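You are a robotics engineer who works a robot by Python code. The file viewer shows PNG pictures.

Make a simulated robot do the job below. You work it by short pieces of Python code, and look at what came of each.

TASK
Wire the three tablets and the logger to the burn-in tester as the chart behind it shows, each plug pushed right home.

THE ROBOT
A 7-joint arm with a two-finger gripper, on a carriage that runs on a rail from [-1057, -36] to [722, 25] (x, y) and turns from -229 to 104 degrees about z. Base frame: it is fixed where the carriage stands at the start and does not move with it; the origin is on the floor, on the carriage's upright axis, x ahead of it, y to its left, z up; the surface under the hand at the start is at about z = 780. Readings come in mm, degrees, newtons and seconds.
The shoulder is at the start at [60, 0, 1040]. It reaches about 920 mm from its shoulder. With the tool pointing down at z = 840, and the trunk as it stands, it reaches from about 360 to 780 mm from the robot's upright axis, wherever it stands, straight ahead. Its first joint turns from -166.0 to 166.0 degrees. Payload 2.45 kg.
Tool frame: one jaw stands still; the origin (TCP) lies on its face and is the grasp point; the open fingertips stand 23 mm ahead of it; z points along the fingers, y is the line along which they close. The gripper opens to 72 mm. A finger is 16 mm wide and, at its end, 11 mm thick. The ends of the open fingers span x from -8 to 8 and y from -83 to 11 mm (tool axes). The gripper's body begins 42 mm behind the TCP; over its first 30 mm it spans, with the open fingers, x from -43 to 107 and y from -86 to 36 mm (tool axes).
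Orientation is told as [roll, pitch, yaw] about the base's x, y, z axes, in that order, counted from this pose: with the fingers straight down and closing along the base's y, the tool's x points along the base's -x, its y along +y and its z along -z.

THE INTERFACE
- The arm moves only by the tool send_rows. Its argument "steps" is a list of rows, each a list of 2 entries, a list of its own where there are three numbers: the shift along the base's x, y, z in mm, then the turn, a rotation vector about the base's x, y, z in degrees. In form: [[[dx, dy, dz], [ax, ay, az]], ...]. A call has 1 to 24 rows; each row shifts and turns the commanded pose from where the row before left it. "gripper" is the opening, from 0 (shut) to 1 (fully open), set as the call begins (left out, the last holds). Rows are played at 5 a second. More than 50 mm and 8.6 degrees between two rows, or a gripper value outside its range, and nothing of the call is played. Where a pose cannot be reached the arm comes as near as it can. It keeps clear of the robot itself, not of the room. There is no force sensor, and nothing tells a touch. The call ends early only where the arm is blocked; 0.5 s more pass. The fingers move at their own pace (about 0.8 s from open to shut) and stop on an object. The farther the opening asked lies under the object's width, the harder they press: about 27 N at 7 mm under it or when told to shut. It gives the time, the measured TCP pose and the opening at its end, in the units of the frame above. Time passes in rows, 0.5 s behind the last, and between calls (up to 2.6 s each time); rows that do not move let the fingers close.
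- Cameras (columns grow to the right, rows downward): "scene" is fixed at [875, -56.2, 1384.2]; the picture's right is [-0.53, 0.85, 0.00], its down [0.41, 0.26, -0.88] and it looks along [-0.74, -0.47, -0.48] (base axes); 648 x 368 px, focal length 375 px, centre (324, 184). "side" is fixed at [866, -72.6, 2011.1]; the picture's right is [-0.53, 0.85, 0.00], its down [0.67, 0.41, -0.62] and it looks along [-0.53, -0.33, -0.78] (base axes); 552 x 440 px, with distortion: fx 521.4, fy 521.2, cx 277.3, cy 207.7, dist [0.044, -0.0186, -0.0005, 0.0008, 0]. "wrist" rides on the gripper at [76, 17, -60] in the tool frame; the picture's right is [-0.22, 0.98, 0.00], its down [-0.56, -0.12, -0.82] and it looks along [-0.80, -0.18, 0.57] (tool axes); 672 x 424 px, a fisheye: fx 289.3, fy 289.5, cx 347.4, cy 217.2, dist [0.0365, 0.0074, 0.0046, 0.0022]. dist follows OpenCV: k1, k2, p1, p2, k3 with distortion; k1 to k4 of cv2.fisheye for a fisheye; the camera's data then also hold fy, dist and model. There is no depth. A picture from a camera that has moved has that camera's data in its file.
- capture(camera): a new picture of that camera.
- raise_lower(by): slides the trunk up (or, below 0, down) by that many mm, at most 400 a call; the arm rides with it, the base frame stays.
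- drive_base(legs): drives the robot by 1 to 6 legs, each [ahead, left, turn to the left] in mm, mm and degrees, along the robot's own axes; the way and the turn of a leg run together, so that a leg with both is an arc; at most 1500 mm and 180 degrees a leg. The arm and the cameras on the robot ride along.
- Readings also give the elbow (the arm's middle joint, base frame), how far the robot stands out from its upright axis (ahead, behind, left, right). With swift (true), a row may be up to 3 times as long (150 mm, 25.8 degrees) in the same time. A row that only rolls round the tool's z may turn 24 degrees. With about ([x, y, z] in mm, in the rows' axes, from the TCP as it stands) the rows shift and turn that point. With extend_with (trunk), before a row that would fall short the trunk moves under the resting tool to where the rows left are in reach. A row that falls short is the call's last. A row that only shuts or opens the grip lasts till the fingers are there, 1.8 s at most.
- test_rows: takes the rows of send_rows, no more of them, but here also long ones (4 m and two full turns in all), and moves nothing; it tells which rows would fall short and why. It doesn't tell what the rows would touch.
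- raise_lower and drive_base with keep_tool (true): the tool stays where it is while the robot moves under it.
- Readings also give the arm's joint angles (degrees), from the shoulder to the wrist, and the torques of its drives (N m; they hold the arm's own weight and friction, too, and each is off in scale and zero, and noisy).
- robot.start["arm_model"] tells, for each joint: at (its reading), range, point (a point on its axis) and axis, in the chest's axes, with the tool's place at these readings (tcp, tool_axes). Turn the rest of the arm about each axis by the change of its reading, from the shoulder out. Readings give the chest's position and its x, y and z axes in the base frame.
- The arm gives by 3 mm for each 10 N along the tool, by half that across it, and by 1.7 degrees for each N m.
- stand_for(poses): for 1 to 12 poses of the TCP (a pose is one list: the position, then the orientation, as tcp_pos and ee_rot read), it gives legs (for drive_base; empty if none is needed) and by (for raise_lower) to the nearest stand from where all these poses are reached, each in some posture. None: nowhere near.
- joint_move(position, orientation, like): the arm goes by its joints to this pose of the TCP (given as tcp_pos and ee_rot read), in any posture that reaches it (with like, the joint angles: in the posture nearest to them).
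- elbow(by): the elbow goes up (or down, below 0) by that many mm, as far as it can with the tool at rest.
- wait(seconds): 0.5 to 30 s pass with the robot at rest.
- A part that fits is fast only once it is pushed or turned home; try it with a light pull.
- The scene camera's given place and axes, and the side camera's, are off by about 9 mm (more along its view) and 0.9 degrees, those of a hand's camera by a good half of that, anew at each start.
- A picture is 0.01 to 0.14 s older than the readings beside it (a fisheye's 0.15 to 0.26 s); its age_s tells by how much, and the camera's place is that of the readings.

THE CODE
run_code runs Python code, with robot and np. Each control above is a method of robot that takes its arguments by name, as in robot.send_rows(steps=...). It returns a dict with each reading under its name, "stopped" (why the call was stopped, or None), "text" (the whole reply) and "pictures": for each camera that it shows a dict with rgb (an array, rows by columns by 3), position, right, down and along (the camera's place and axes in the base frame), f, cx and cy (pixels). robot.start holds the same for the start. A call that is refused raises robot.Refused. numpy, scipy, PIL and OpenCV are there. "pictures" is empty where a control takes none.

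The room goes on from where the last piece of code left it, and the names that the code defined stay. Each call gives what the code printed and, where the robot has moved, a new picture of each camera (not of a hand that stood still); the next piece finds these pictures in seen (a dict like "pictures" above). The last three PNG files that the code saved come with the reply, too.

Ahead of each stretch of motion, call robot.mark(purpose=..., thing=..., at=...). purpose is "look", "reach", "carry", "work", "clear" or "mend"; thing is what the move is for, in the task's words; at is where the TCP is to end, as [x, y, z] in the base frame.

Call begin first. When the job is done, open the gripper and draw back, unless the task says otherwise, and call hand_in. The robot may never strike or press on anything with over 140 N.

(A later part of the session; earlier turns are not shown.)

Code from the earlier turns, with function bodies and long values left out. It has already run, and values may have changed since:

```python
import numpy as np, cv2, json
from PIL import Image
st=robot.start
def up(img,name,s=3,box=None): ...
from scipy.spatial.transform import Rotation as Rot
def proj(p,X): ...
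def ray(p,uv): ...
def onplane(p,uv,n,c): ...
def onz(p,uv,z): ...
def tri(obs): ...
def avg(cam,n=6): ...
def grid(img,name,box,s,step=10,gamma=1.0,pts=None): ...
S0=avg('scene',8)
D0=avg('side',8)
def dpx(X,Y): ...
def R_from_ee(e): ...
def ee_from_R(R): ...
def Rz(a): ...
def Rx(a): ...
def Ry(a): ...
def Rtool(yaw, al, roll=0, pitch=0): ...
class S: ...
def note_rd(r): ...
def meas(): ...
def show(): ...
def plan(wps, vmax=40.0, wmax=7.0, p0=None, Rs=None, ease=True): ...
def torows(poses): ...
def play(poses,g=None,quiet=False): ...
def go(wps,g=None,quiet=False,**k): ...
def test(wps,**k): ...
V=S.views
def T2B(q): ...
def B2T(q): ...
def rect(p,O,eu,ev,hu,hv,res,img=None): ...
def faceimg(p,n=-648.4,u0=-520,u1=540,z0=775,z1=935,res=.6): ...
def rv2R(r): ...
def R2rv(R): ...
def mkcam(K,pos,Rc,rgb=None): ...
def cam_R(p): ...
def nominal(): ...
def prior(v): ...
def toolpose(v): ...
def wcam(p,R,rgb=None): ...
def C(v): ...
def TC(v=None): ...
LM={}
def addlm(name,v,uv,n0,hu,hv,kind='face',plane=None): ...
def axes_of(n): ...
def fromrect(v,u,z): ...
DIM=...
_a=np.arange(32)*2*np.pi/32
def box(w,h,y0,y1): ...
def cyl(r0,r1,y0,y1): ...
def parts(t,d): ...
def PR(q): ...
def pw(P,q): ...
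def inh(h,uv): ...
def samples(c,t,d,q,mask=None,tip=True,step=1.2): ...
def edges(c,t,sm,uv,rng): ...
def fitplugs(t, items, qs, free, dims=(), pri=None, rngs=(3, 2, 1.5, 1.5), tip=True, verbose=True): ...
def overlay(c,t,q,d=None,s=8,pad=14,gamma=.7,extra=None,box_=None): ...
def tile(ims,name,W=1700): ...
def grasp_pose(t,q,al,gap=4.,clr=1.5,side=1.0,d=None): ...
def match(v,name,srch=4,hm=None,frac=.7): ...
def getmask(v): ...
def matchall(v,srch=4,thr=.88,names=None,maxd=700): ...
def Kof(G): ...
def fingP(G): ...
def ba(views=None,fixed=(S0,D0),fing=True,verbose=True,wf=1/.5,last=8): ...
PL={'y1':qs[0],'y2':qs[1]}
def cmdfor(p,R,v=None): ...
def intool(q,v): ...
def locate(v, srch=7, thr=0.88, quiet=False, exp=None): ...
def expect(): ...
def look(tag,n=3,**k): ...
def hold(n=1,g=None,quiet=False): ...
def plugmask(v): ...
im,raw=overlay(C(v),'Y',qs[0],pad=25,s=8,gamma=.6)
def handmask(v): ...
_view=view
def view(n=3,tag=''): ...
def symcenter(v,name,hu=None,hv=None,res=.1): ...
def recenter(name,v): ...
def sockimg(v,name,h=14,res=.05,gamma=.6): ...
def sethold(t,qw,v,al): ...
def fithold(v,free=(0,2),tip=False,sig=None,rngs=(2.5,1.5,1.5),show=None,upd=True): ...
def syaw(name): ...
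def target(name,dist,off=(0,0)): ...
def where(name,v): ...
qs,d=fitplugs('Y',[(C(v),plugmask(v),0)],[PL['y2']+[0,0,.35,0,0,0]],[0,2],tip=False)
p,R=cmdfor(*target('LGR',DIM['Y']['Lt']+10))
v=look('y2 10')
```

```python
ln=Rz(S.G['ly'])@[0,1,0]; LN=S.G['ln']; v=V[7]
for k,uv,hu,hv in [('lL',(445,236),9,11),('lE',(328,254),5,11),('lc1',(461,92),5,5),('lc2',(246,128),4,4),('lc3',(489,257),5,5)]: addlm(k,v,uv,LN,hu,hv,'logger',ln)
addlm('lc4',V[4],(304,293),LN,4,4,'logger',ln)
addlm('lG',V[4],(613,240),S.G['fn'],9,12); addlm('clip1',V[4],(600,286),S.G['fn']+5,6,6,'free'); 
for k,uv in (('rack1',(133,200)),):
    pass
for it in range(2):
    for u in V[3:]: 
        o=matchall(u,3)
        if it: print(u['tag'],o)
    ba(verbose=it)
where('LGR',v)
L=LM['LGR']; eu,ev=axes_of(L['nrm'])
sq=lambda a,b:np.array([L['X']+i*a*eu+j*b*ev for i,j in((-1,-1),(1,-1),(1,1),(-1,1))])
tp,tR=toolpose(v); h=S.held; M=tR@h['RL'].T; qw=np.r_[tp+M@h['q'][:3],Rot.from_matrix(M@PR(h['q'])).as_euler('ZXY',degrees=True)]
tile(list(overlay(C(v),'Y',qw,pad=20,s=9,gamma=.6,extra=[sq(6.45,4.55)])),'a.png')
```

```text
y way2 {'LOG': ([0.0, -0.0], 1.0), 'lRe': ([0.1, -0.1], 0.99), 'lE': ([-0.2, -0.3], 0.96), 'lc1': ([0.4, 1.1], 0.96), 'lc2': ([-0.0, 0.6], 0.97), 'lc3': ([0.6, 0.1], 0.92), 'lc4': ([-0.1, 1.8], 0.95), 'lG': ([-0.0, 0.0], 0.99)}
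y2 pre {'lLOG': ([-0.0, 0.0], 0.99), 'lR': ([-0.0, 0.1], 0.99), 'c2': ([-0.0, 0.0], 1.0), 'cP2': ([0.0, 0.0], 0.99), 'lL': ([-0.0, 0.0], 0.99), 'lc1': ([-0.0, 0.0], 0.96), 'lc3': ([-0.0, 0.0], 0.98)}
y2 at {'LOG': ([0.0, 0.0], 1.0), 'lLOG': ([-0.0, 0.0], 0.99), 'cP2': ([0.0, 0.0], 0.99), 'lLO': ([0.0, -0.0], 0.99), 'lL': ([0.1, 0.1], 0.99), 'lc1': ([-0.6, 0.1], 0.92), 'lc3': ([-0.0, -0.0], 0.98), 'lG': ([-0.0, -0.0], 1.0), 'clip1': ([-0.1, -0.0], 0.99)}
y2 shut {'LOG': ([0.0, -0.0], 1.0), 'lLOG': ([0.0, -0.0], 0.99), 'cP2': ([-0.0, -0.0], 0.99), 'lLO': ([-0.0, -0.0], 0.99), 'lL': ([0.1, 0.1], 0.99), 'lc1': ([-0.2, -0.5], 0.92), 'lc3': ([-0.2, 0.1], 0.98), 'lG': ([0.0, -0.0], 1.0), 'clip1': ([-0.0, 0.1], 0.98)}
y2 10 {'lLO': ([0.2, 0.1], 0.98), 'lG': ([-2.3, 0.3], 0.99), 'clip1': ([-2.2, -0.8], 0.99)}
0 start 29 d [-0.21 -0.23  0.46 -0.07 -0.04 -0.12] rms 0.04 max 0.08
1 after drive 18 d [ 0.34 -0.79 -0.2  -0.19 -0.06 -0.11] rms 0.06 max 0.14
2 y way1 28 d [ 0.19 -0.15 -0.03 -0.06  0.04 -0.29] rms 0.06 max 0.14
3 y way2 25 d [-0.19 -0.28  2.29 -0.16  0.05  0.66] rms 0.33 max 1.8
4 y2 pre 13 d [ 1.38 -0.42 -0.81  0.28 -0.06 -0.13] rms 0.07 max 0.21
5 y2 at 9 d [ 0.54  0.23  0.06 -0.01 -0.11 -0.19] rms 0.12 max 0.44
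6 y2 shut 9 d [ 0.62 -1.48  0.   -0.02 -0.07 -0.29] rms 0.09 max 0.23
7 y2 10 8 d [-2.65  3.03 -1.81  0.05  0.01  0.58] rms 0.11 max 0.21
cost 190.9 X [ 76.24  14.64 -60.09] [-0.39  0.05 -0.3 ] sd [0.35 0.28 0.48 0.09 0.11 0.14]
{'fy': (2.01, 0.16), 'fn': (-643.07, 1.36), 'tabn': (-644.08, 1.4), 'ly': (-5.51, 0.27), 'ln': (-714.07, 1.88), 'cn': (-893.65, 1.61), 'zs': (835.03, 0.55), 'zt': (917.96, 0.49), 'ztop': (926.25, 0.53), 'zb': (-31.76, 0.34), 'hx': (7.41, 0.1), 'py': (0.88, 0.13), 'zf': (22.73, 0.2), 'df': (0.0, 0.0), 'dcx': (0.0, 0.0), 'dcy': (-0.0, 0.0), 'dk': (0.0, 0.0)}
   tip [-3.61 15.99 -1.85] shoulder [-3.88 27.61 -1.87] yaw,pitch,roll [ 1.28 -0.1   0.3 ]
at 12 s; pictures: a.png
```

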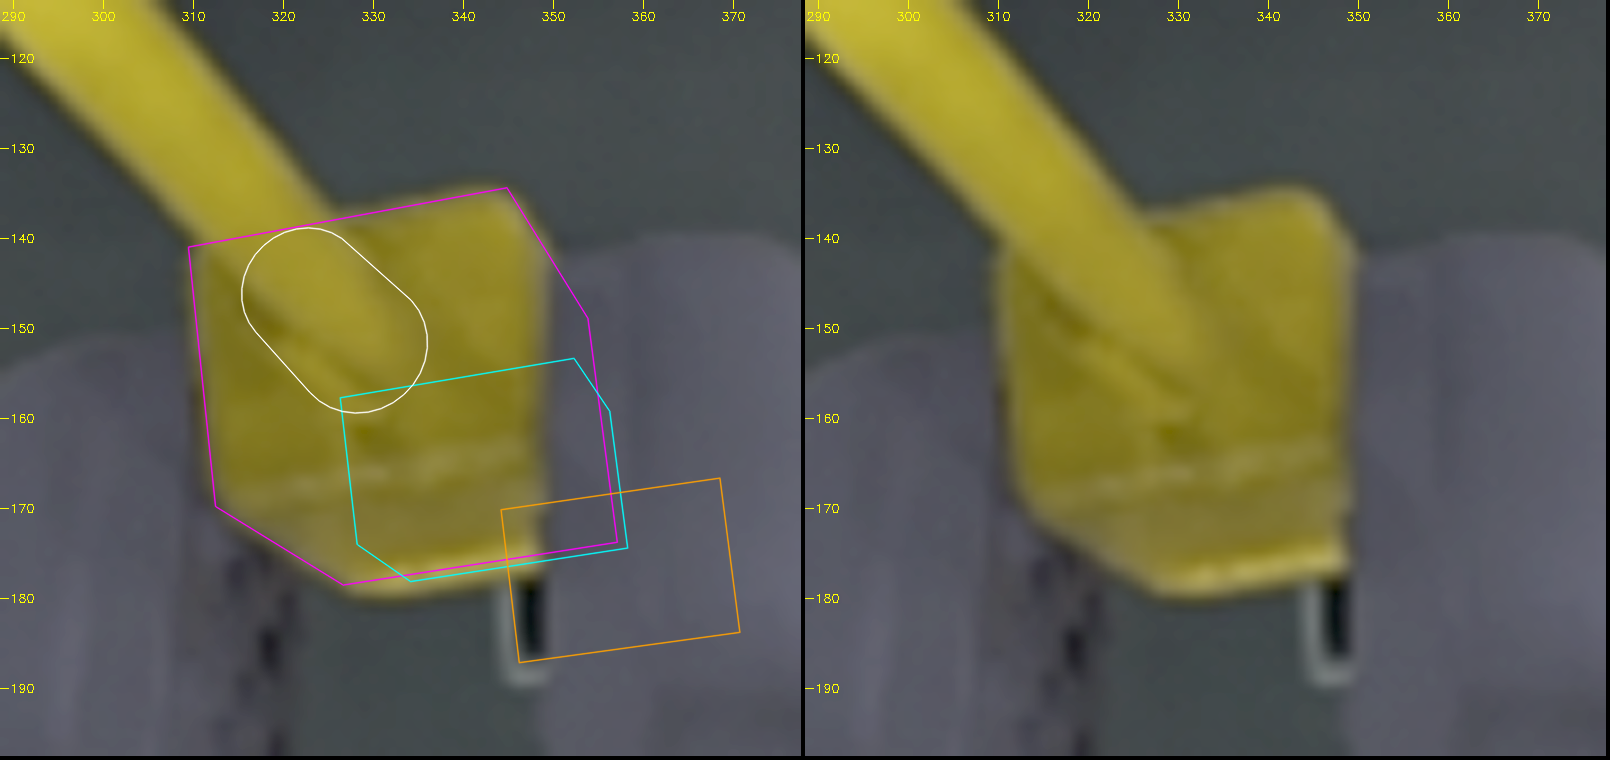

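```python
a=avg('wrist',2); print(np.abs(a['rgb'].astype(int)-V[7]['rgb']).mean(),a['age_s'],a['position'],V[7]['position'])
r=robot.wait(seconds=.6); note_rd(r); show()
v=look('y2 10 settled',srch=9); where('LGR',v)
b=avg('wrist',2); print(np.abs(b['rgb'].astype(int)-v['rgb']).mean(),np.abs(b['rgb'].astype(int)-V[7]['rgb']).mean())
```

```text
1.0932680068882898 0.209 [-401.3 -533.2  852.5] [-401.3 -533.2  852.5]
t 12.7 tcp [-425.8 -627.1  843.9] dev [ 0.05  2.12 -0.91] [-0.11  0.   -0.31] w 12.7 stop None q [109.9, 56.5, -10.1, 88.0, 75.6, 21.2, -98.8] tq [-1.19, -23.55, -2.41, -6.7, 0.13, -0.05, -0.14]
loc y2 10 settled 7 true [-426.85 -628.53  844.37] -cmd [-0.99  0.69 -0.44] [ 0.12  0.09 -0.35] -read [-0.98 -1.09  0.3   0.21  0.06 -0.12] rms 0.22 sd [0.09 0.1  0.11]
   tip [-2.1  12.41 -0.16] shoulder [-2.22 24.03 -0.15] yaw,pitch,roll [0.6  0.04 0.36]
3.4796322813716682 9.024805096960169
at 13 s; pictures: scene, wrist, side
```

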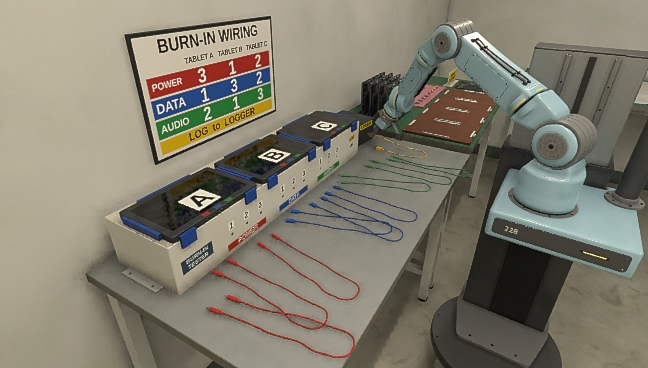

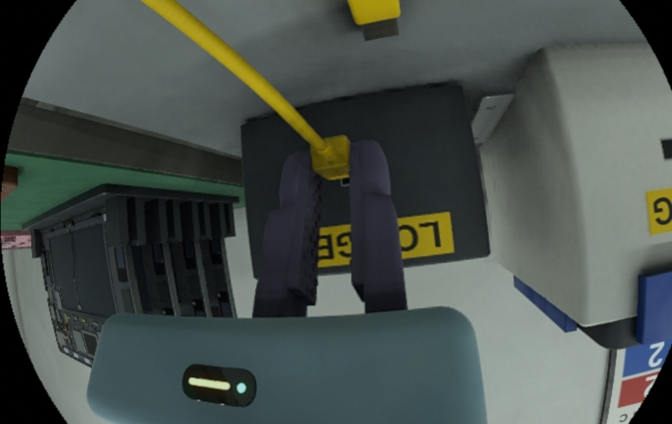

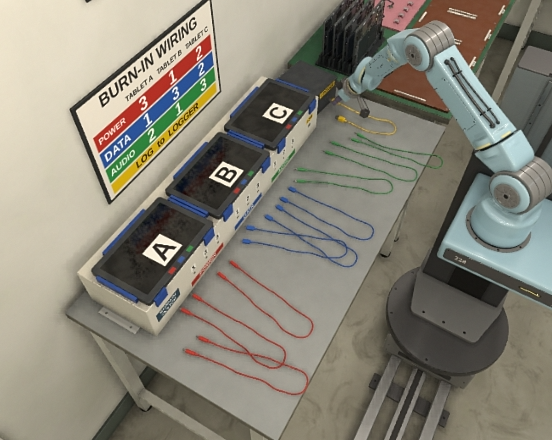

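```python
ims=[robot.capture(camera='wrist')['pictures']['wrist'] for i in range(3)]
print([ (round(float(np.abs(i['rgb'].astype(int)-V[8]['rgb']).mean()),2),round(float(np.abs(i['rgb'].astype(int)-b['rgb']).mean()),2),round(float(i['rgb'].mean()),1),i['age_s'],i['position'].tolist()) for i in ims],V[8]['rgb'].mean(),b['rgb'].mean(),V[8]['position'])
v=look('y2 10 again',srch=3); where('LGR',v)
for j in (2,3,4,5,7): V[j]['pw']=.25
for k in('lc1','lc2','lc3','lc4'): V[3]['obs'].pop(k,None)
ba(last=10); where('LGR',v)
```

```text
[(5.34, 8.8, 85.1, 0.21, [-401.4, -533.0, 852.1]), (3.62, 7.08, 83.4, 0.21, [-401.4, -533.0, 852.1]), (8.18, 11.64, 88.0, 0.21, [-401.4, -533.0, 852.1])] 79.79022419699011 76.34567680256065 [-401.4 -533.   852.1]
loc y2 10 again 7 true [-426.86 -628.53  844.38] -cmd [-1.    0.69 -0.43] [ 0.12  0.1  -0.35] -read [-0.99 -1.1   0.31  0.21  0.07 -0.12] rms 0.21 sd [0.09 0.11 0.11]
   tip [-2.1  12.4  -0.15] shoulder [-2.23 24.02 -0.14] yaw,pitch,roll [0.61 0.04 0.36]
0 start 29 d [-0.38 -0.08  0.53 -0.    0.   -0.07] rms 0.04 max 0.08
1 after drive 18 d [ 0.3  -0.33 -0.07 -0.09 -0.04 -0.04] rms 0.06 max 0.15
2 y way1 28 d [ 0.53  0.96  0.11 -0.02  0.03 -0.23] rms 0.05 max 0.14
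3 y way2 21 d [ 0.42  0.92  2.45 -0.14  0.05  0.73] rms 0.03 max 0.1
4 y2 pre 13 d [ 1.91  0.84 -0.86  0.34 -0.05  0.  ] rms 0.07 max 0.22
5 y2 at 9 d [ 1.06  1.62  0.    0.05 -0.1  -0.08] rms 0.16 max 0.59
6 y2 shut 9 d [ 1.15 -0.22 -0.04  0.04 -0.06 -0.15] rms 0.11 max 0.23
7 y2 10 8 d [-2.34  4.12 -2.27 -0.08 -0.08  0.86] rms 0.07 max 0.14
8 y2 10 settled 7 d [-0.56  0.03 -0.21  0.   -0.04  0.07] rms 0.07 max 0.14
9 y2 10 again 7 d [-0.58  0.02 -0.18  0.03 -0.03  0.09] rms 0.07 max 0.15
cost 92.4 X [ 75.54  14.68 -59.36] [-0.33  0.03 -0.1 ] sd [0.39 0.29 0.5  0.1  0.12 0.15]
{'fy': (1.88, 0.16), 'fn': (-643.41, 1.44), 'tabn': (-644.44, 1.45), 'ly': (-5.66, 0.33), 'ln': (-714.26, 2.26), 'cn': (-893.58, 1.66), 'zs': (834.83, 0.59), 'zt': (917.64, 0.52), 'ztop': (925.9, 0.56), 'zb': (-31.32, 0.35), 'hx': (7.35, 0.1), 'py': (0.75, 0.13), 'zf': (22.78, 0.2), 'df': (-0.0, 0.0), 'dcx': (0.0, 0.0), 'dcy': (-0.0, 0.0), 'dk': (0.0, 0.0)}
   tip [-1.73 12.75 -0.35] shoulder [-1.92 24.36 -0.38] yaw,pitch,roll [ 0.96 -0.13  0.25]
at 13 s; pictures: none, as the robot has not moved
```

```python
S.views.pop(8)
def go(wps,g=None,quiet=True,settle=2,**k):
    ps=plan(wps,**k); return play(ps+[ps[-1]]*settle,g,quiet)
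def ba2(**k):
    Xp,XR=S.Xp.copy(),S.XR.copy(); ba(**k); h=S.held
    if h:
        pc=XR@(h['RL'].T@h['q'][:3]-Xp); h['q']=np.r_[h['RL']@(S.XR.T@pc+S.Xp),h['q'][3:]]
qs,d=fitplugs('Y',[(C(V[j]),getmask(V[j]),0) for j in(2,3,4)],[PL['y2']],[0,1,2,3])
PL['y2']=qs[0]
qs,d=fitplugs('Y',[(C(V[6]),plugmask(V[6]),0)],[PL['y2']],[0,2],tip=False)
sethold('Y',qs[0],V[6],33); v=V[-1]; fithold(v); where('LGR',v)
go([cmdfor(*target('LGR',DIM['Y']['Lt']+2.0))],vmax=8,quiet=False)
v=look('y2 2'); fithold(v); where('LGR',v)
def worldq(v):
    tp,tR=toolpose(v); h=S.held; M=tR@h['RL'].T; return np.r_[tp+M@h['q'][:3],Rot.from_matrix(M@PR(h['q'])).as_euler('ZXY',degrees=True)]
def sockpoly(name,t):
    L=LM[name]; eu,ev=axes_of(L['nrm']); d=DIM[t]
    if t in'YB': return np.array([L['X']+i*(d['tw']/2+.6)*eu+j*(d['th']/2+.6)*ev for i,j in((-1,-1),(1,-1),(1,1),(-1,1))])
    return np.array([L['X']+(d['tw']/2+.55)*(np.cos(a)*eu+np.sin(a)*ev) for a in _a])
def pic(v,name,fn='a.png',s=9): tile(list(overlay(C(v),S.held['t'],worldq(v),pad=18,s=s,gamma=.6,extra=[sockpoly(name,S.held['t'])])),fn)
pic(v,'LGR')
```

```text
fit [(65, 0.14), (89, 0.11), (130, 0.17)] [[-454.65, -608.0, 785.96, -0.89, 0.0, 0.0]] {}
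fit [(59, 0.26)] [[-454.64, -608.0, 785.98, -0.89, 0.0, 0.0]] {}
held [ -6.68 -23.63 -19.67   0.     0.08   0.  ] [0.15 0.08 0.16]
fit [(60, 0.06)] [[-6.75, -23.63, -20.01, 0.0, 0.08, 0.0]] {}
   tip [-1.92 12.33 -0.42] shoulder [-2.11 23.95 -0.46] yaw,pitch,roll [ 0.96 -0.18  0.25]
t 13.9 tcp [-424.6 -639.7  844.7] dev [-0.12  0.21 -0.67] [ 0.02 -0.01 -0.19] w 12.7 stop None q [107.5, 57.9, -13.2, 85.1, 71.6, 23.3, -92.4] tq [-1.1, -23.99, -2.42, -6.83, 0.23, 0.0, -0.16]
loc y2 2 7 true [-424.93 -639.81  844.5 ] -cmd [-0.46  0.1  -0.87] [ 0.06 -0.11 -0.11] -read [ 0.39  0.17 -0.19 -0.   -0.06 -0.01] rms 0.46 sd [0.07 0.09 0.07]
fit [(60, 0.1)] [[-6.74, -23.63, -20.01, 0.0, 0.08, 0.0]] {}
   tip [ 0.37  0.36 -0.05] shoulder [ 0.36 11.98 -0.02] yaw,pitch,roll [ 0.04  0.13 -0.1 ]
at 14 s; pictures: scene, wrist, side, a.png
```

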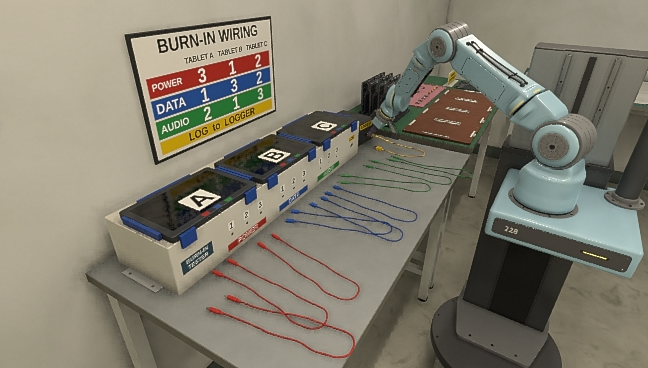

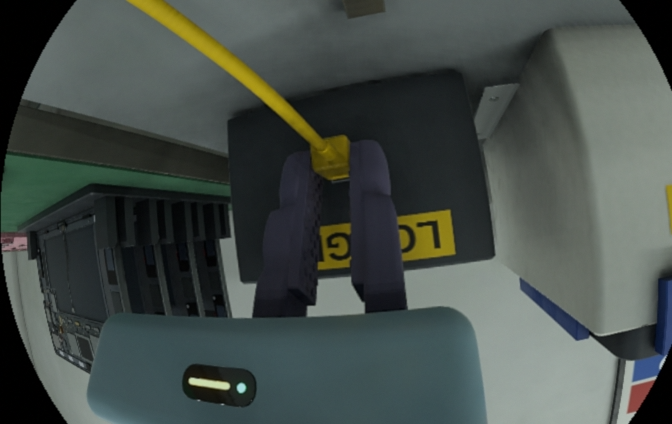

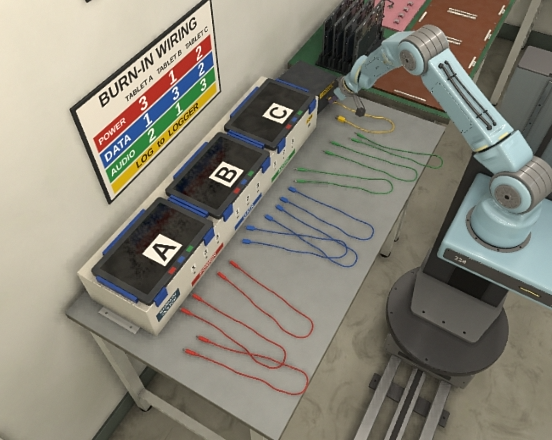

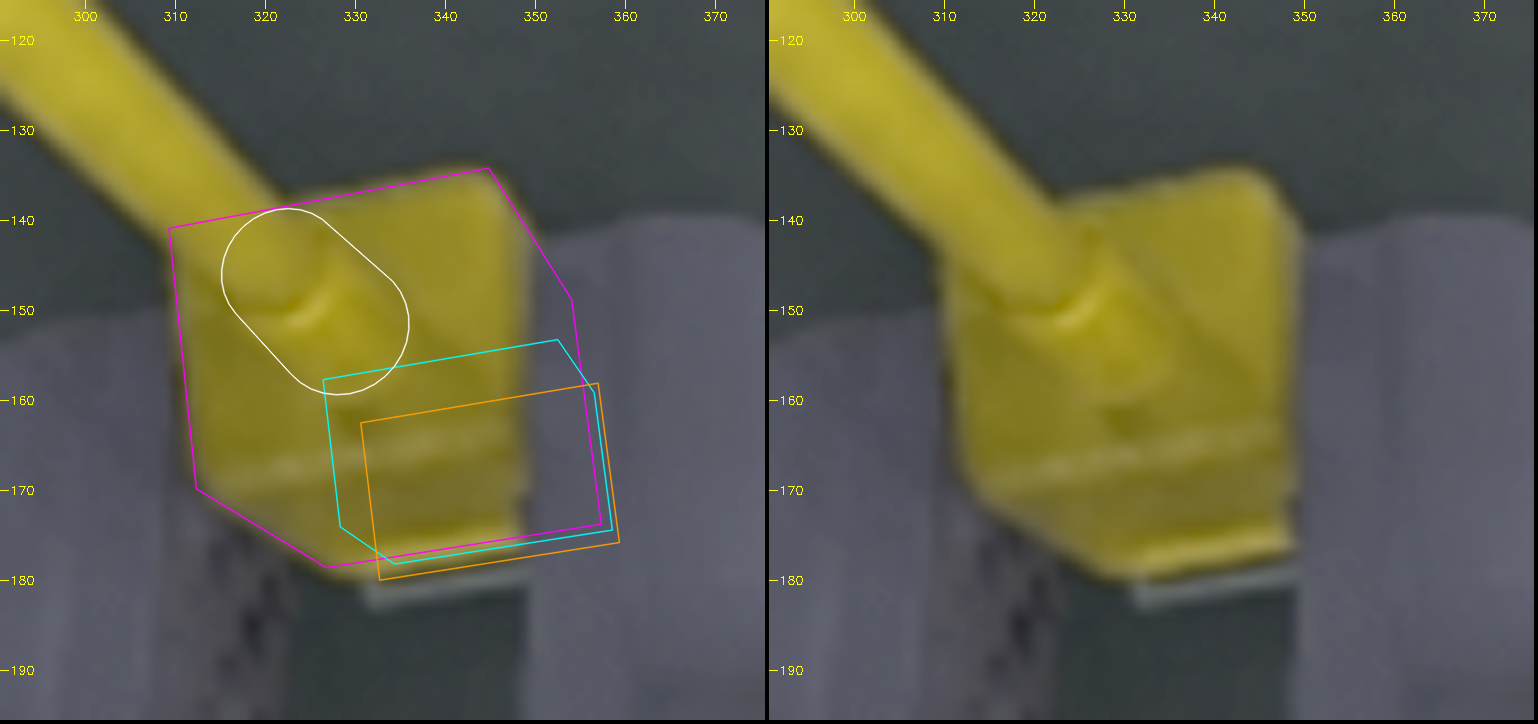

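```python
p,R=cmdfor(*target('LGR',4.0,(0,0)))
robot.mark(purpose='work',thing='yellow plug into the logger',at=p.round().tolist())
go([(p,S.R)],vmax=3,quiet=False)
v=look('y2 in4'); fithold(v,upd=False); where('LGR',v); pic(v,'LGR')
```

```text
t 15.4 tcp [-426.7 -646.   845.9] dev [-1.13  1.78  0.58] [ 0.51 -0.14 -0.33] w 12.7 stop None q [106.2, 58.8, -15.3, 83.1, 68.6, 25.2, -88.9] tq [-2.61, -26.55, -2.75, -10.16, 0.7, -0.34, -0.15]
loc y2 in4 6 true [-425.74 -645.66  844.63] -cmd [-0.17  2.12 -0.69] [ 0.29 -0.26 -0.42] -read [ 1.67  1.07 -1.08 -0.19 -0.04 -0.2 ] rms 0.41 sd [0.08 0.14 0.1 ]
fit [(60, 0.13)] [[-6.74, -23.63, -20.0, 0.0, 0.08, 0.0]] {}
   tip [-0.01 -5.41 -0.08] shoulder [ 0.05  6.2  -0.  ] yaw,pitch,roll [-0.28  0.37 -0.22]
at 15 s; pictures: scene, wrist, side, a.png
```

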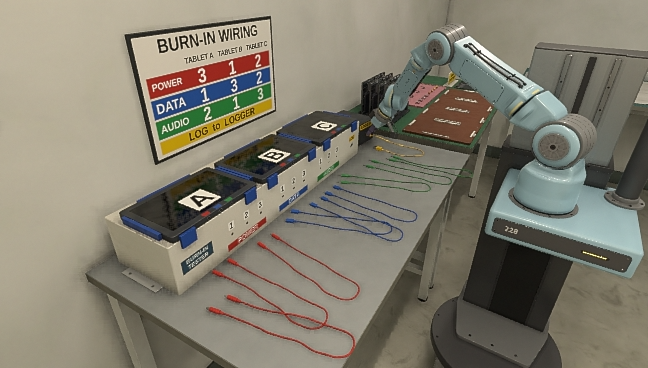

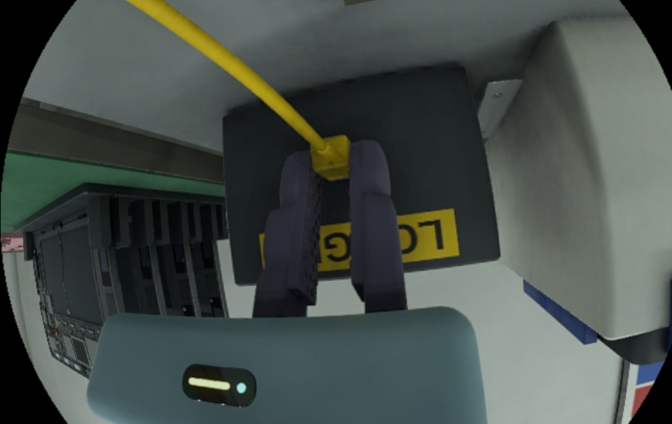

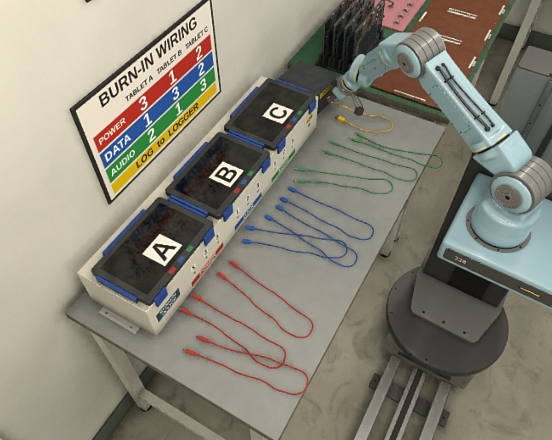

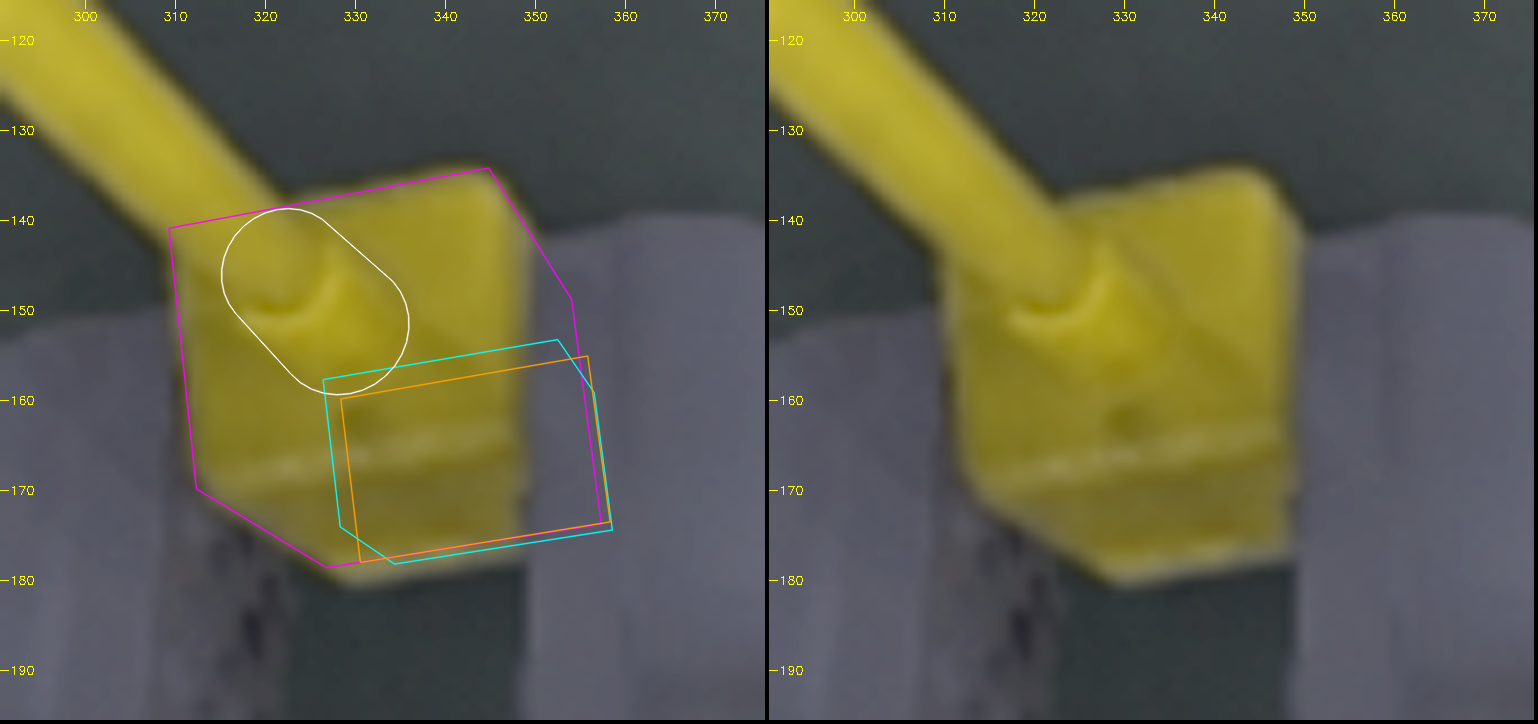

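```python
def fwd(name,d,dx=0,dz=0): return S.p+Rz(syaw(name))@np.array([dx,-d,dz])
go([(fwd('LGR',6.5),S.R)],vmax=3,quiet=False)
v=look('y2 in0'); fithold(v,upd=False); where('LGR',v); pic(v,'LGR')
```

```text
t 16.7 tcp [-427.8 -652.2  845.1] dev [-1.59  2.05 -0.22] [ 0.41 -0.13 -0.33] w 12.7 stop None q [105.5, 59.6, -16.5, 81.6, 67.1, 26.3, -86.8] tq [-2.95, -26.77, -1.98, -11.28, 0.95, -0.29, -0.16]
loc y2 in0 6 true [-426.47 -650.79  844.51] -cmd [-0.26  3.46 -0.81] [ 0.18 -0.34 -0.59] -read [ 1.27  1.68 -0.1  -0.31 -0.17 -0.34] rms 0.39 sd [0.07 0.11 0.07]
fit [(61, 0.09)] [[-6.74, -23.63, -20.02, 0.0, 0.08, 0.0]] {}
   tip [ -0.3  -10.61  -0.15] shoulder [-0.21  1.01 -0.09] yaw,pitch,roll [-0.45  0.28 -0.31]
at 17 s; pictures: scene, wrist, side, a.png
```

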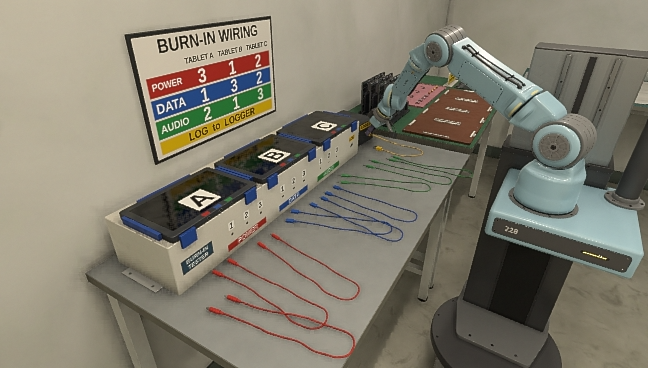

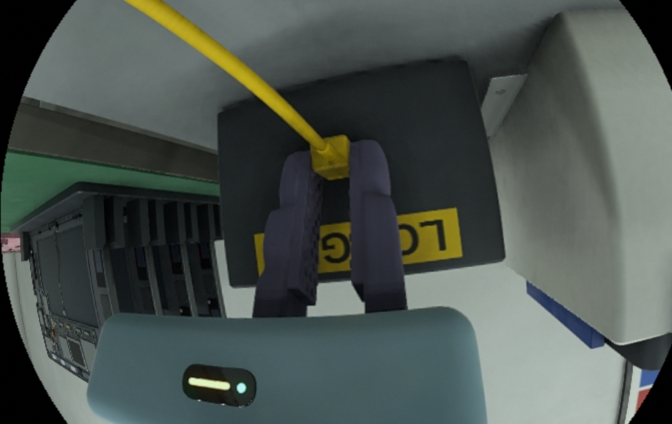

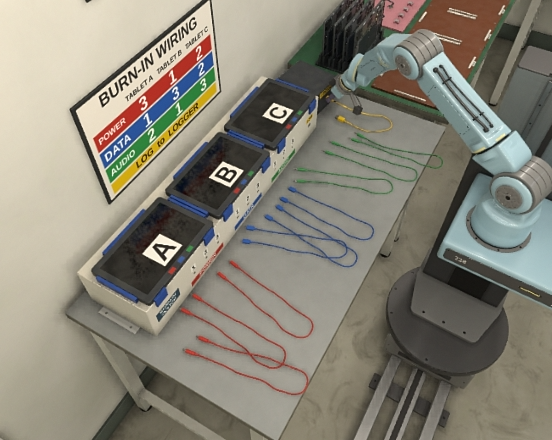

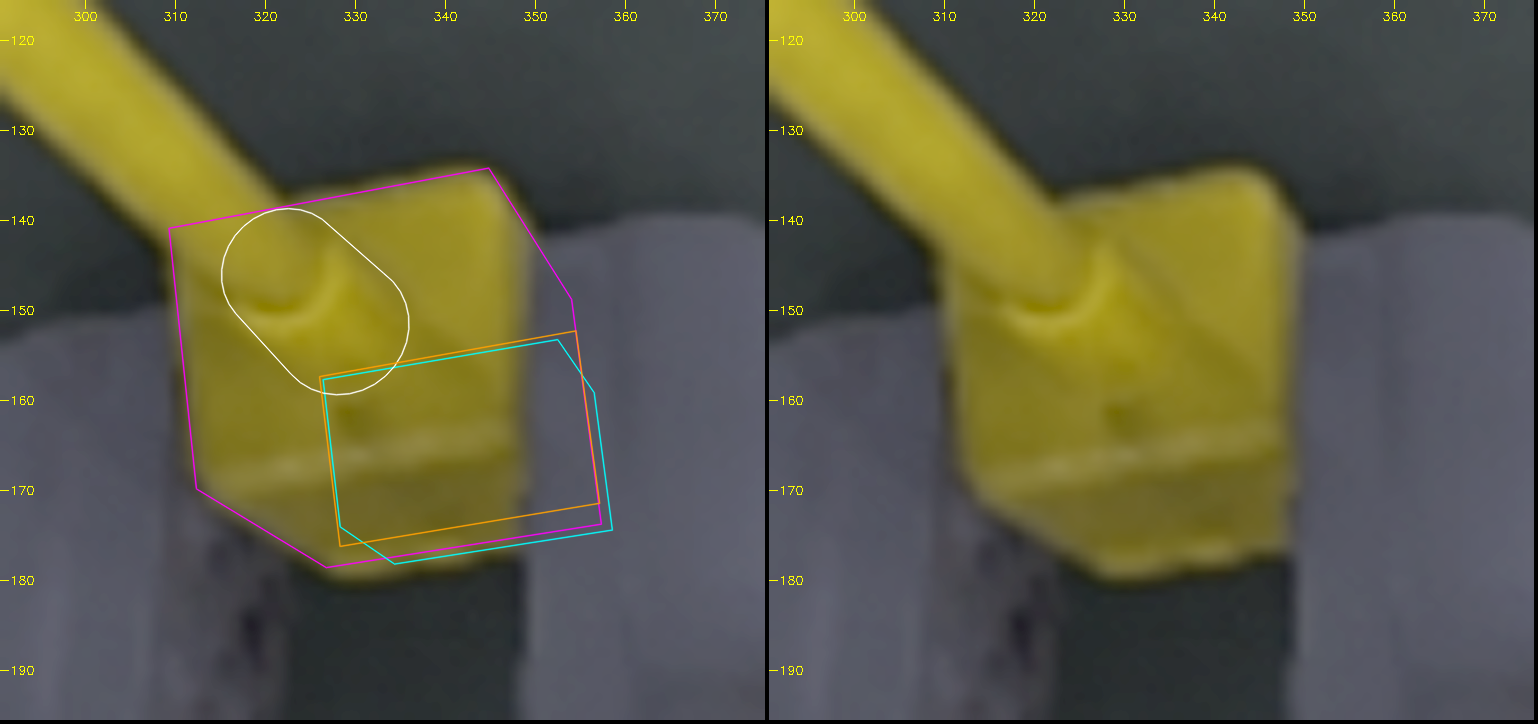

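```python
go([(fwd('LGR',3.0),S.R)],vmax=3,quiet=False)
v=look('y2 home'); fithold(v,upd=False); where('LGR',v)
print({k:(proj(C(v),LM[k]['X'])[0]-u).round(2).tolist() for k,u in v['obs'].items()})
def shift(a,b,box):
    x0,y0,x1,y1=box; A=a['rgb'][y0:y1,x0:x1].mean(2).astype(np.float32); B=b['rgb'][y0:y1,x0:x1].mean(2).astype(np.float32)
    W=np.eye(2,3,dtype=np.float32); cc,W=cv2.findTransformECC(A,B,W,cv2.MOTION_TRANSLATION,(3,100,1e-5),None,3); return W[:,2].round(2)
for a,b in((V[-4],V[-3]),(V[-3],V[-2]),(V[-2],V[-1])):
    print([shift(a,b,bx) for bx in((60,200,140,300),(520,280,640,370),(400,195,475,270),(210,90,250,135))])
```

```text
t 17.8 tcp [-427.8 -652.3  845.1] dev [-1.29  4.93 -0.22] [ 0.61 -0.07 -0.29] w 12.7 stop None q [105.4, 59.7, -16.6, 81.4, 66.8, 26.4, -86.5] tq [-3.81, -26.32, -1.68, -12.14, 1.09, -0.5, -0.11]
loc y2 home 6 true [-426.49 -650.97  844.55] -cmd [ 0.02  6.26 -0.77] [ 0.29 -0.35 -0.58] -read [ 1.25  1.58 -0.01 -0.34 -0.21 -0.35] rms 0.44 sd [0.07 0.12 0.08]
fit [(61, 0.09)] [[-6.75, -23.63, -20.02, 0.0, 0.08, 0.0]] {}
   tip [ -0.29 -10.76  -0.17] shoulder [-0.2   0.86 -0.1 ] yaw,pitch,roll [-0.44  0.38 -0.31]
{'lLO': [0.16, 0.13], 'lL': [0.08, 0.17], 'lc1': [-0.02, -0.05], 'lc2': [0.03, 1.25], 'lc3': [-0.09, -0.27], 'lc4': [-0.78, -0.16]}
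[array([-5.75,  0.78], dtype=float32), array([7.54, 4.01], dtype=float32), array([2.88, 0.54], dtype=float32), array([-4.89, -3.3 ], dtype=float32)]
[array([-5.34,  0.45], dtype=float32), array([6.95, 4.33], dtype=float32), array([2.36, 0.5 ], dtype=float32), array([-5.17, -3.01], dtype=float32)]
[array([-0.08,  0.06], dtype=float32), array([0.2 , 0.19], dtype=float32), array([0.08, 0.04], dtype=float32), array([-0.04, -0.01], dtype=float32)]
at 18 s; pictures: scene, wrist, side
```

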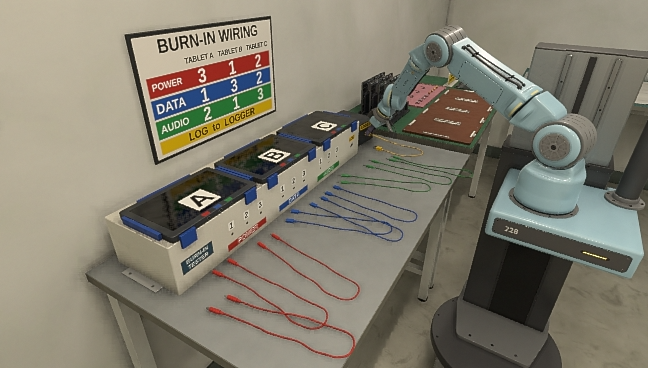

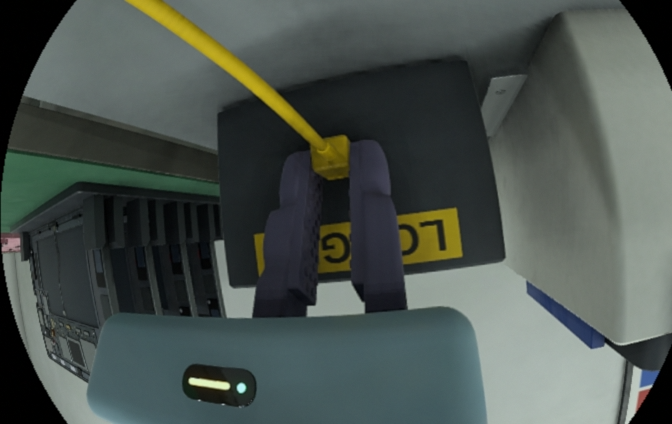

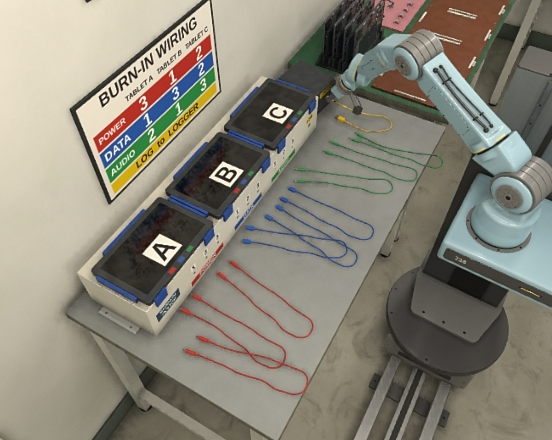

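```python
AM=st['arm_model']
def fk(q):
    pts=np.array(AM['point'],float); ax=np.array(AM['axis'],float); tcp=np.array(AM['tcp'],float); T=np.array(AM['tool_axes'],float).T
    for i in range(7):
        R=rv2R(ax[i]/np.linalg.norm(ax[i])*(q[i]-AM['at'][i])); o=pts[i].copy()
        pts[i+1:]=(pts[i+1:]-o)@R.T+o; ax[i+1:]=ax[i+1:]@R.T; tcp=R@(tcp-o)+o; T=R@T
    return pts,ax,tcp,T
def force(rd,rd0,off=np.array([0,-25,-20.])):
    pts,ax,tcp,T=fk(rd['joint angles']); J=np.array([np.cross(ax[i],(tcp+off-pts[i])/1000) for i in range(7)])
    dt=np.array(rd['joint torques'])-rd0['joint torques']; w=1/np.array([.8,.9,.7,.6,.12,.12,.1])
    F=np.linalg.lstsq(J*w[:,None],dt*w,rcond=None)[0]; return F,(dt-J@F)
for p,R,rd in S.log[-6:]:
    F,e=force(rd,S.log[-4][2]); pts,ax,tcp,T=fk(rd['joint angles'])
    print(rd['time_s'],(np.array(rd['tcp_pos'])-p).round(1),'F by hand',F.round(1),e.round(2),(tcp+rd['chest position']-rd['tcp_pos']).round(1),rd['chest position'])
print(S.text)
```

```text
12.1 [ 0.2  1.8 -0.6] F by hand [-0.9 -0.4 -1.6] [ 0.08 -0.1   0.19  0.25  0.06 -0.01  0.03] [ 0.3 -0.5  0.4] [-221.1, -8.4, 1041.0]
12.7 [ 0.1  2.1 -0.9] F by hand [-0.1  0.2 -0.7] [-0.18 -0.06  0.07 -0.16 -0.06 -0.02  0.02] [-0.3 -0.7  0.7] [-221.3, -8.3, 1041.0]
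13.9 [-0.1  0.2 -0.7] F by hand [0. 0. 0.] [0. 0. 0. 0. 0. 0. 0.] [-0.4 -0.1 -0.5] [-221.4, -8.3, 1041.0]
15.4 [-1.1  1.8  0.6] F by hand [-2.2 -7.1  1.1] [-1.08 -0.14 -0.46 -0.01 -0.06 -0.05 -0.02] [ 0.9 -0.3 -1. ] [-221.3, -8.0, 1041.0]
16.7 [-1.6  2.  -0.2] F by hand [ -2.1 -10.4   0.7] [-0.49  0.02 -0.34 -0.05 -0.02 -0.01 -0.03] [ 1.1  1.  -1. ] [-221.3, -7.8, 1041.0]
17.8 [-1.3  4.9 -0.2] F by hand [ -3.2 -14.5  -1.5] [-1.02 -0.17 -0.35  0.01 -0.06 -0.06  0.  ] [0.9 1.2 0.1] [-221.9, -6.9, 1042.3]
time_s: 17.8
tcp_pos: [-427.8, -652.3, 845.1]
ee_rot: [0.0, -32.4, -95.8]
grip_width: 12.7
joint angles: [105.4, 59.7, -16.6, 81.4, 66.8, 26.4, -86.5]
joint torques: [-3.81, -26.32, -1.68, -12.14, 1.09, -0.5, -0.11]
elbow: [-272.8, -357.2, 1211.7]
joints allow a turn about the tool's z of: [260.0, -180.0]
trunk travel left (down, up): [-523.0, 67.0]
robot x, y, heading: [-224.1, -8.4, -0.1]
stands out: [1158.0, 1049.0, 219.0, 663.0]
chest position: [-221.9, -6.9, 1042.3]
chest axes: [[1.0, -0.0001, -0.0001], [0.0001, 1.0, -0.001], [0.0001, 0.001, 1.0]]
at 18 s; pictures: none, as the robot has not moved
```

```python
rd0=S.log[-4][2]
go([(fwd('LGR',3.5),S.R)],vmax=4,quiet=False); print(force(S.rd,rd0)[0].round(1))
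v=look('y2 home2',srch=9); where('LGR',v); print([shift(V[-2],V[-1],bx) for bx in((60,200,140,300),(520,280,640,370),(400,195,475,270),(210,90,250,135))])
```

```text
t 18.5 tcp [-427.9 -652.6  845.3] dev [-1.05  8.11 -0.02] [ 0.89 -0.27 -0.38] w 12.7 stop None q [104.9, 59.9, -17.5, 80.9, 65.8, 27.3, -85.3] tq [-4.35, -28.22, -1.53, -16.01, 1.7, -0.86, -0.16]
[ -5.5 -23.   -1.1]
loc y2 home2 6 true [-426.64 -651.6   845.02] -cmd [ 0.21  9.11 -0.3 ] [ 1.01 -0.35 -0.46] -read [ 0.79  0.71 -0.79  0.07 -0.06 -0.15] rms 0.6 sd [0.06 0.15 0.09]
   tip [ -0.33 -11.15  -0.14] shoulder [-0.27  0.46  0.08] yaw,pitch,roll [-0.32  1.1  -0.24]
[array([0.14, 0.62], dtype=float32), array([1.01, 0.06], dtype=float32), array([ 0.27, -0.19], dtype=float32), array([0.19, 0.48], dtype=float32)]
at 19 s; pictures: scene, wrist, side
```

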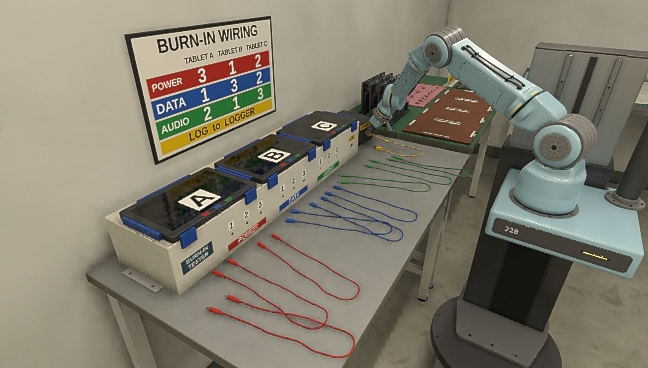

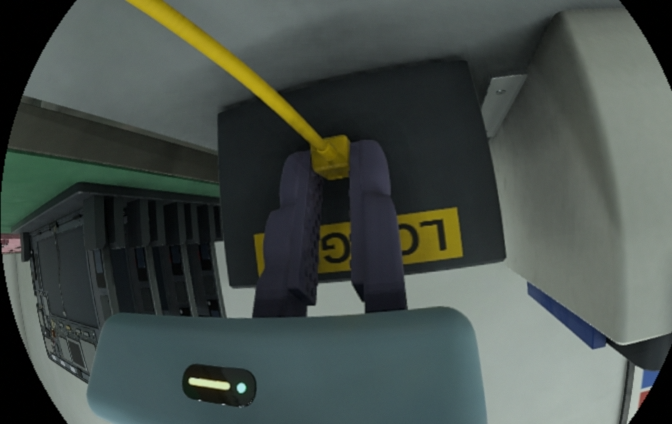

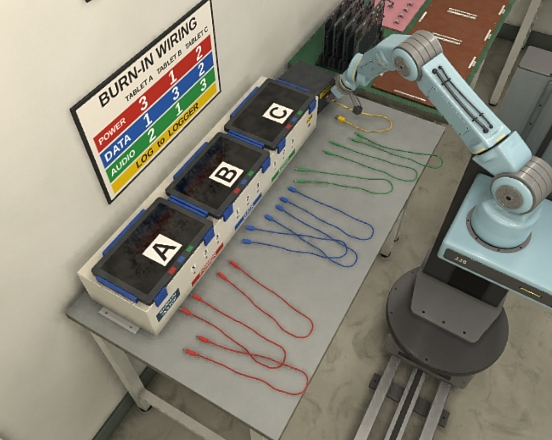

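```python
go([(fwd('LGR',-12.5),S.R)],vmax=7,quiet=False); print(force(S.rd,rd0)[0].round(1))
v=look('y2 pull',srch=9); where('LGR',v)
```

```text
t 19.8 tcp [-427.7 -652.   844.7] dev [-2.08 -3.72 -0.62] [-0.08 -0.   -0.19] w 12.7 stop None q [106.4, 59.1, -14.8, 82.4, 69.1, 24.7, -89.0] tq [-1.42, -24.3, -2.79, -5.1, -0.09, 0.31, -0.15]
[2.3 6.2 2.4]
loc y2 pull 6 true [-426.4  -650.87  844.37] -cmd [-0.78 -2.6  -0.95] [-0.13 -0.11 -0.41] -read [ 0.35  1.22  0.15 -0.05 -0.14 -0.29] rms 0.49 sd [0.07 0.14 0.09]
   tip [ -0.18 -10.82  -0.06] shoulder [-0.13  0.8  -0.07] yaw,pitch,roll [-0.27 -0.06 -0.11]
at 20 s; pictures: scene, wrist, side
```

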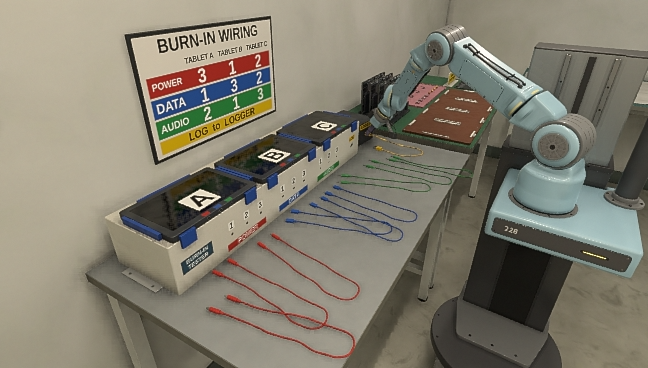

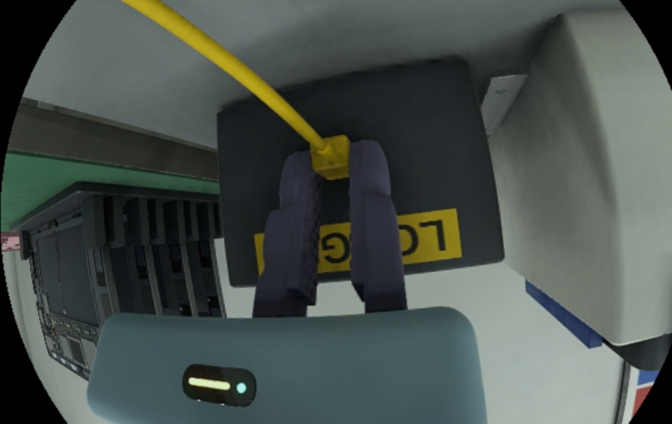

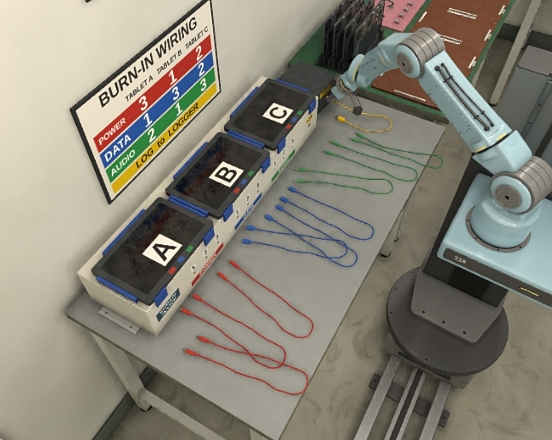

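```python
def neutral(v):
    # command that leaves the tool where it truly is, with no load
    tp,tR=toolpose(v); return tp-S.bias
S.bias=np.array([-.4,.2,-.7])
def release(name,g,up=45,back=25,side=2.5):
    v=S.views[-1]; p=neutral(v); Rw=Rz(syaw(name)); R=S.R
    robot.mark(purpose='clear',thing=S.thing,at=(p+Rw@[side,back,up]).round().tolist())
    play([(p,R),(p+Rw@[side*.6,0,0],R)],g,True); S.held=None
    return [(p+Rw@[side,7,14],R),(p+Rw@[side,back,up],R)]
S.thing='yellow plug in the logger'
w=release('LGR',24/72,up=60,back=30)
go(w,vmax=30,quiet=False)
for k in('lc1','lc2','lc3','lc4'): LM[k]['until']=S.rd['time_s']-.1
v=look('y2 out')
Image.fromarray(v['rgb']).resize((1344,848),Image.BICUBIC).save('b.png')
q=np.r_[LM['LGR']['X']+[0,.5,0],S.G['ly'],0,0]
qs,_=fitplugs('Y',[(C(v),getmask(v),0)],[q],[0,1,3],tip=False); print((qs[0][:3]-LM['LGR']['X'])@Rz(S.G['ly']))
tile(list(overlay(C(v),'Y',qs[0],pad=18,s=9,gamma=.6,extra=[sockpoly('LGR','Y')])),'a.png')
```

```text
t 21.9 tcp [-423.3 -622.6  904.8] dev [-2.75 -1.14 -0.27] [-0.17  0.09 -0.24] w 24.2 stop None q [105.6, 50.4, -16.6, 90.0, 65.7, 26.6, -88.1] tq [-1.46, -21.87, -3.07, -7.58, 0.07, -0.17, -0.07]
loc y2 out 9 true [-422.78 -622.06  904.2 ] -cmd [-2.23 -0.59 -0.87] [-0.08 -0.02 -0.27] -read [ 0.75  0.56 -0.31  0.04 -0.07 -0.05] rms 0.31 sd [0.15 0.16 0.17]
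fit [(78, 0.23)] [[-435.37, -674.61, 824.48, -4.41, 0.0, 0.0]] {}
[ 0.08848239 -0.06727308  0.        ]
at 22 s; pictures: scene, wrist, side, b.png, a.png
```

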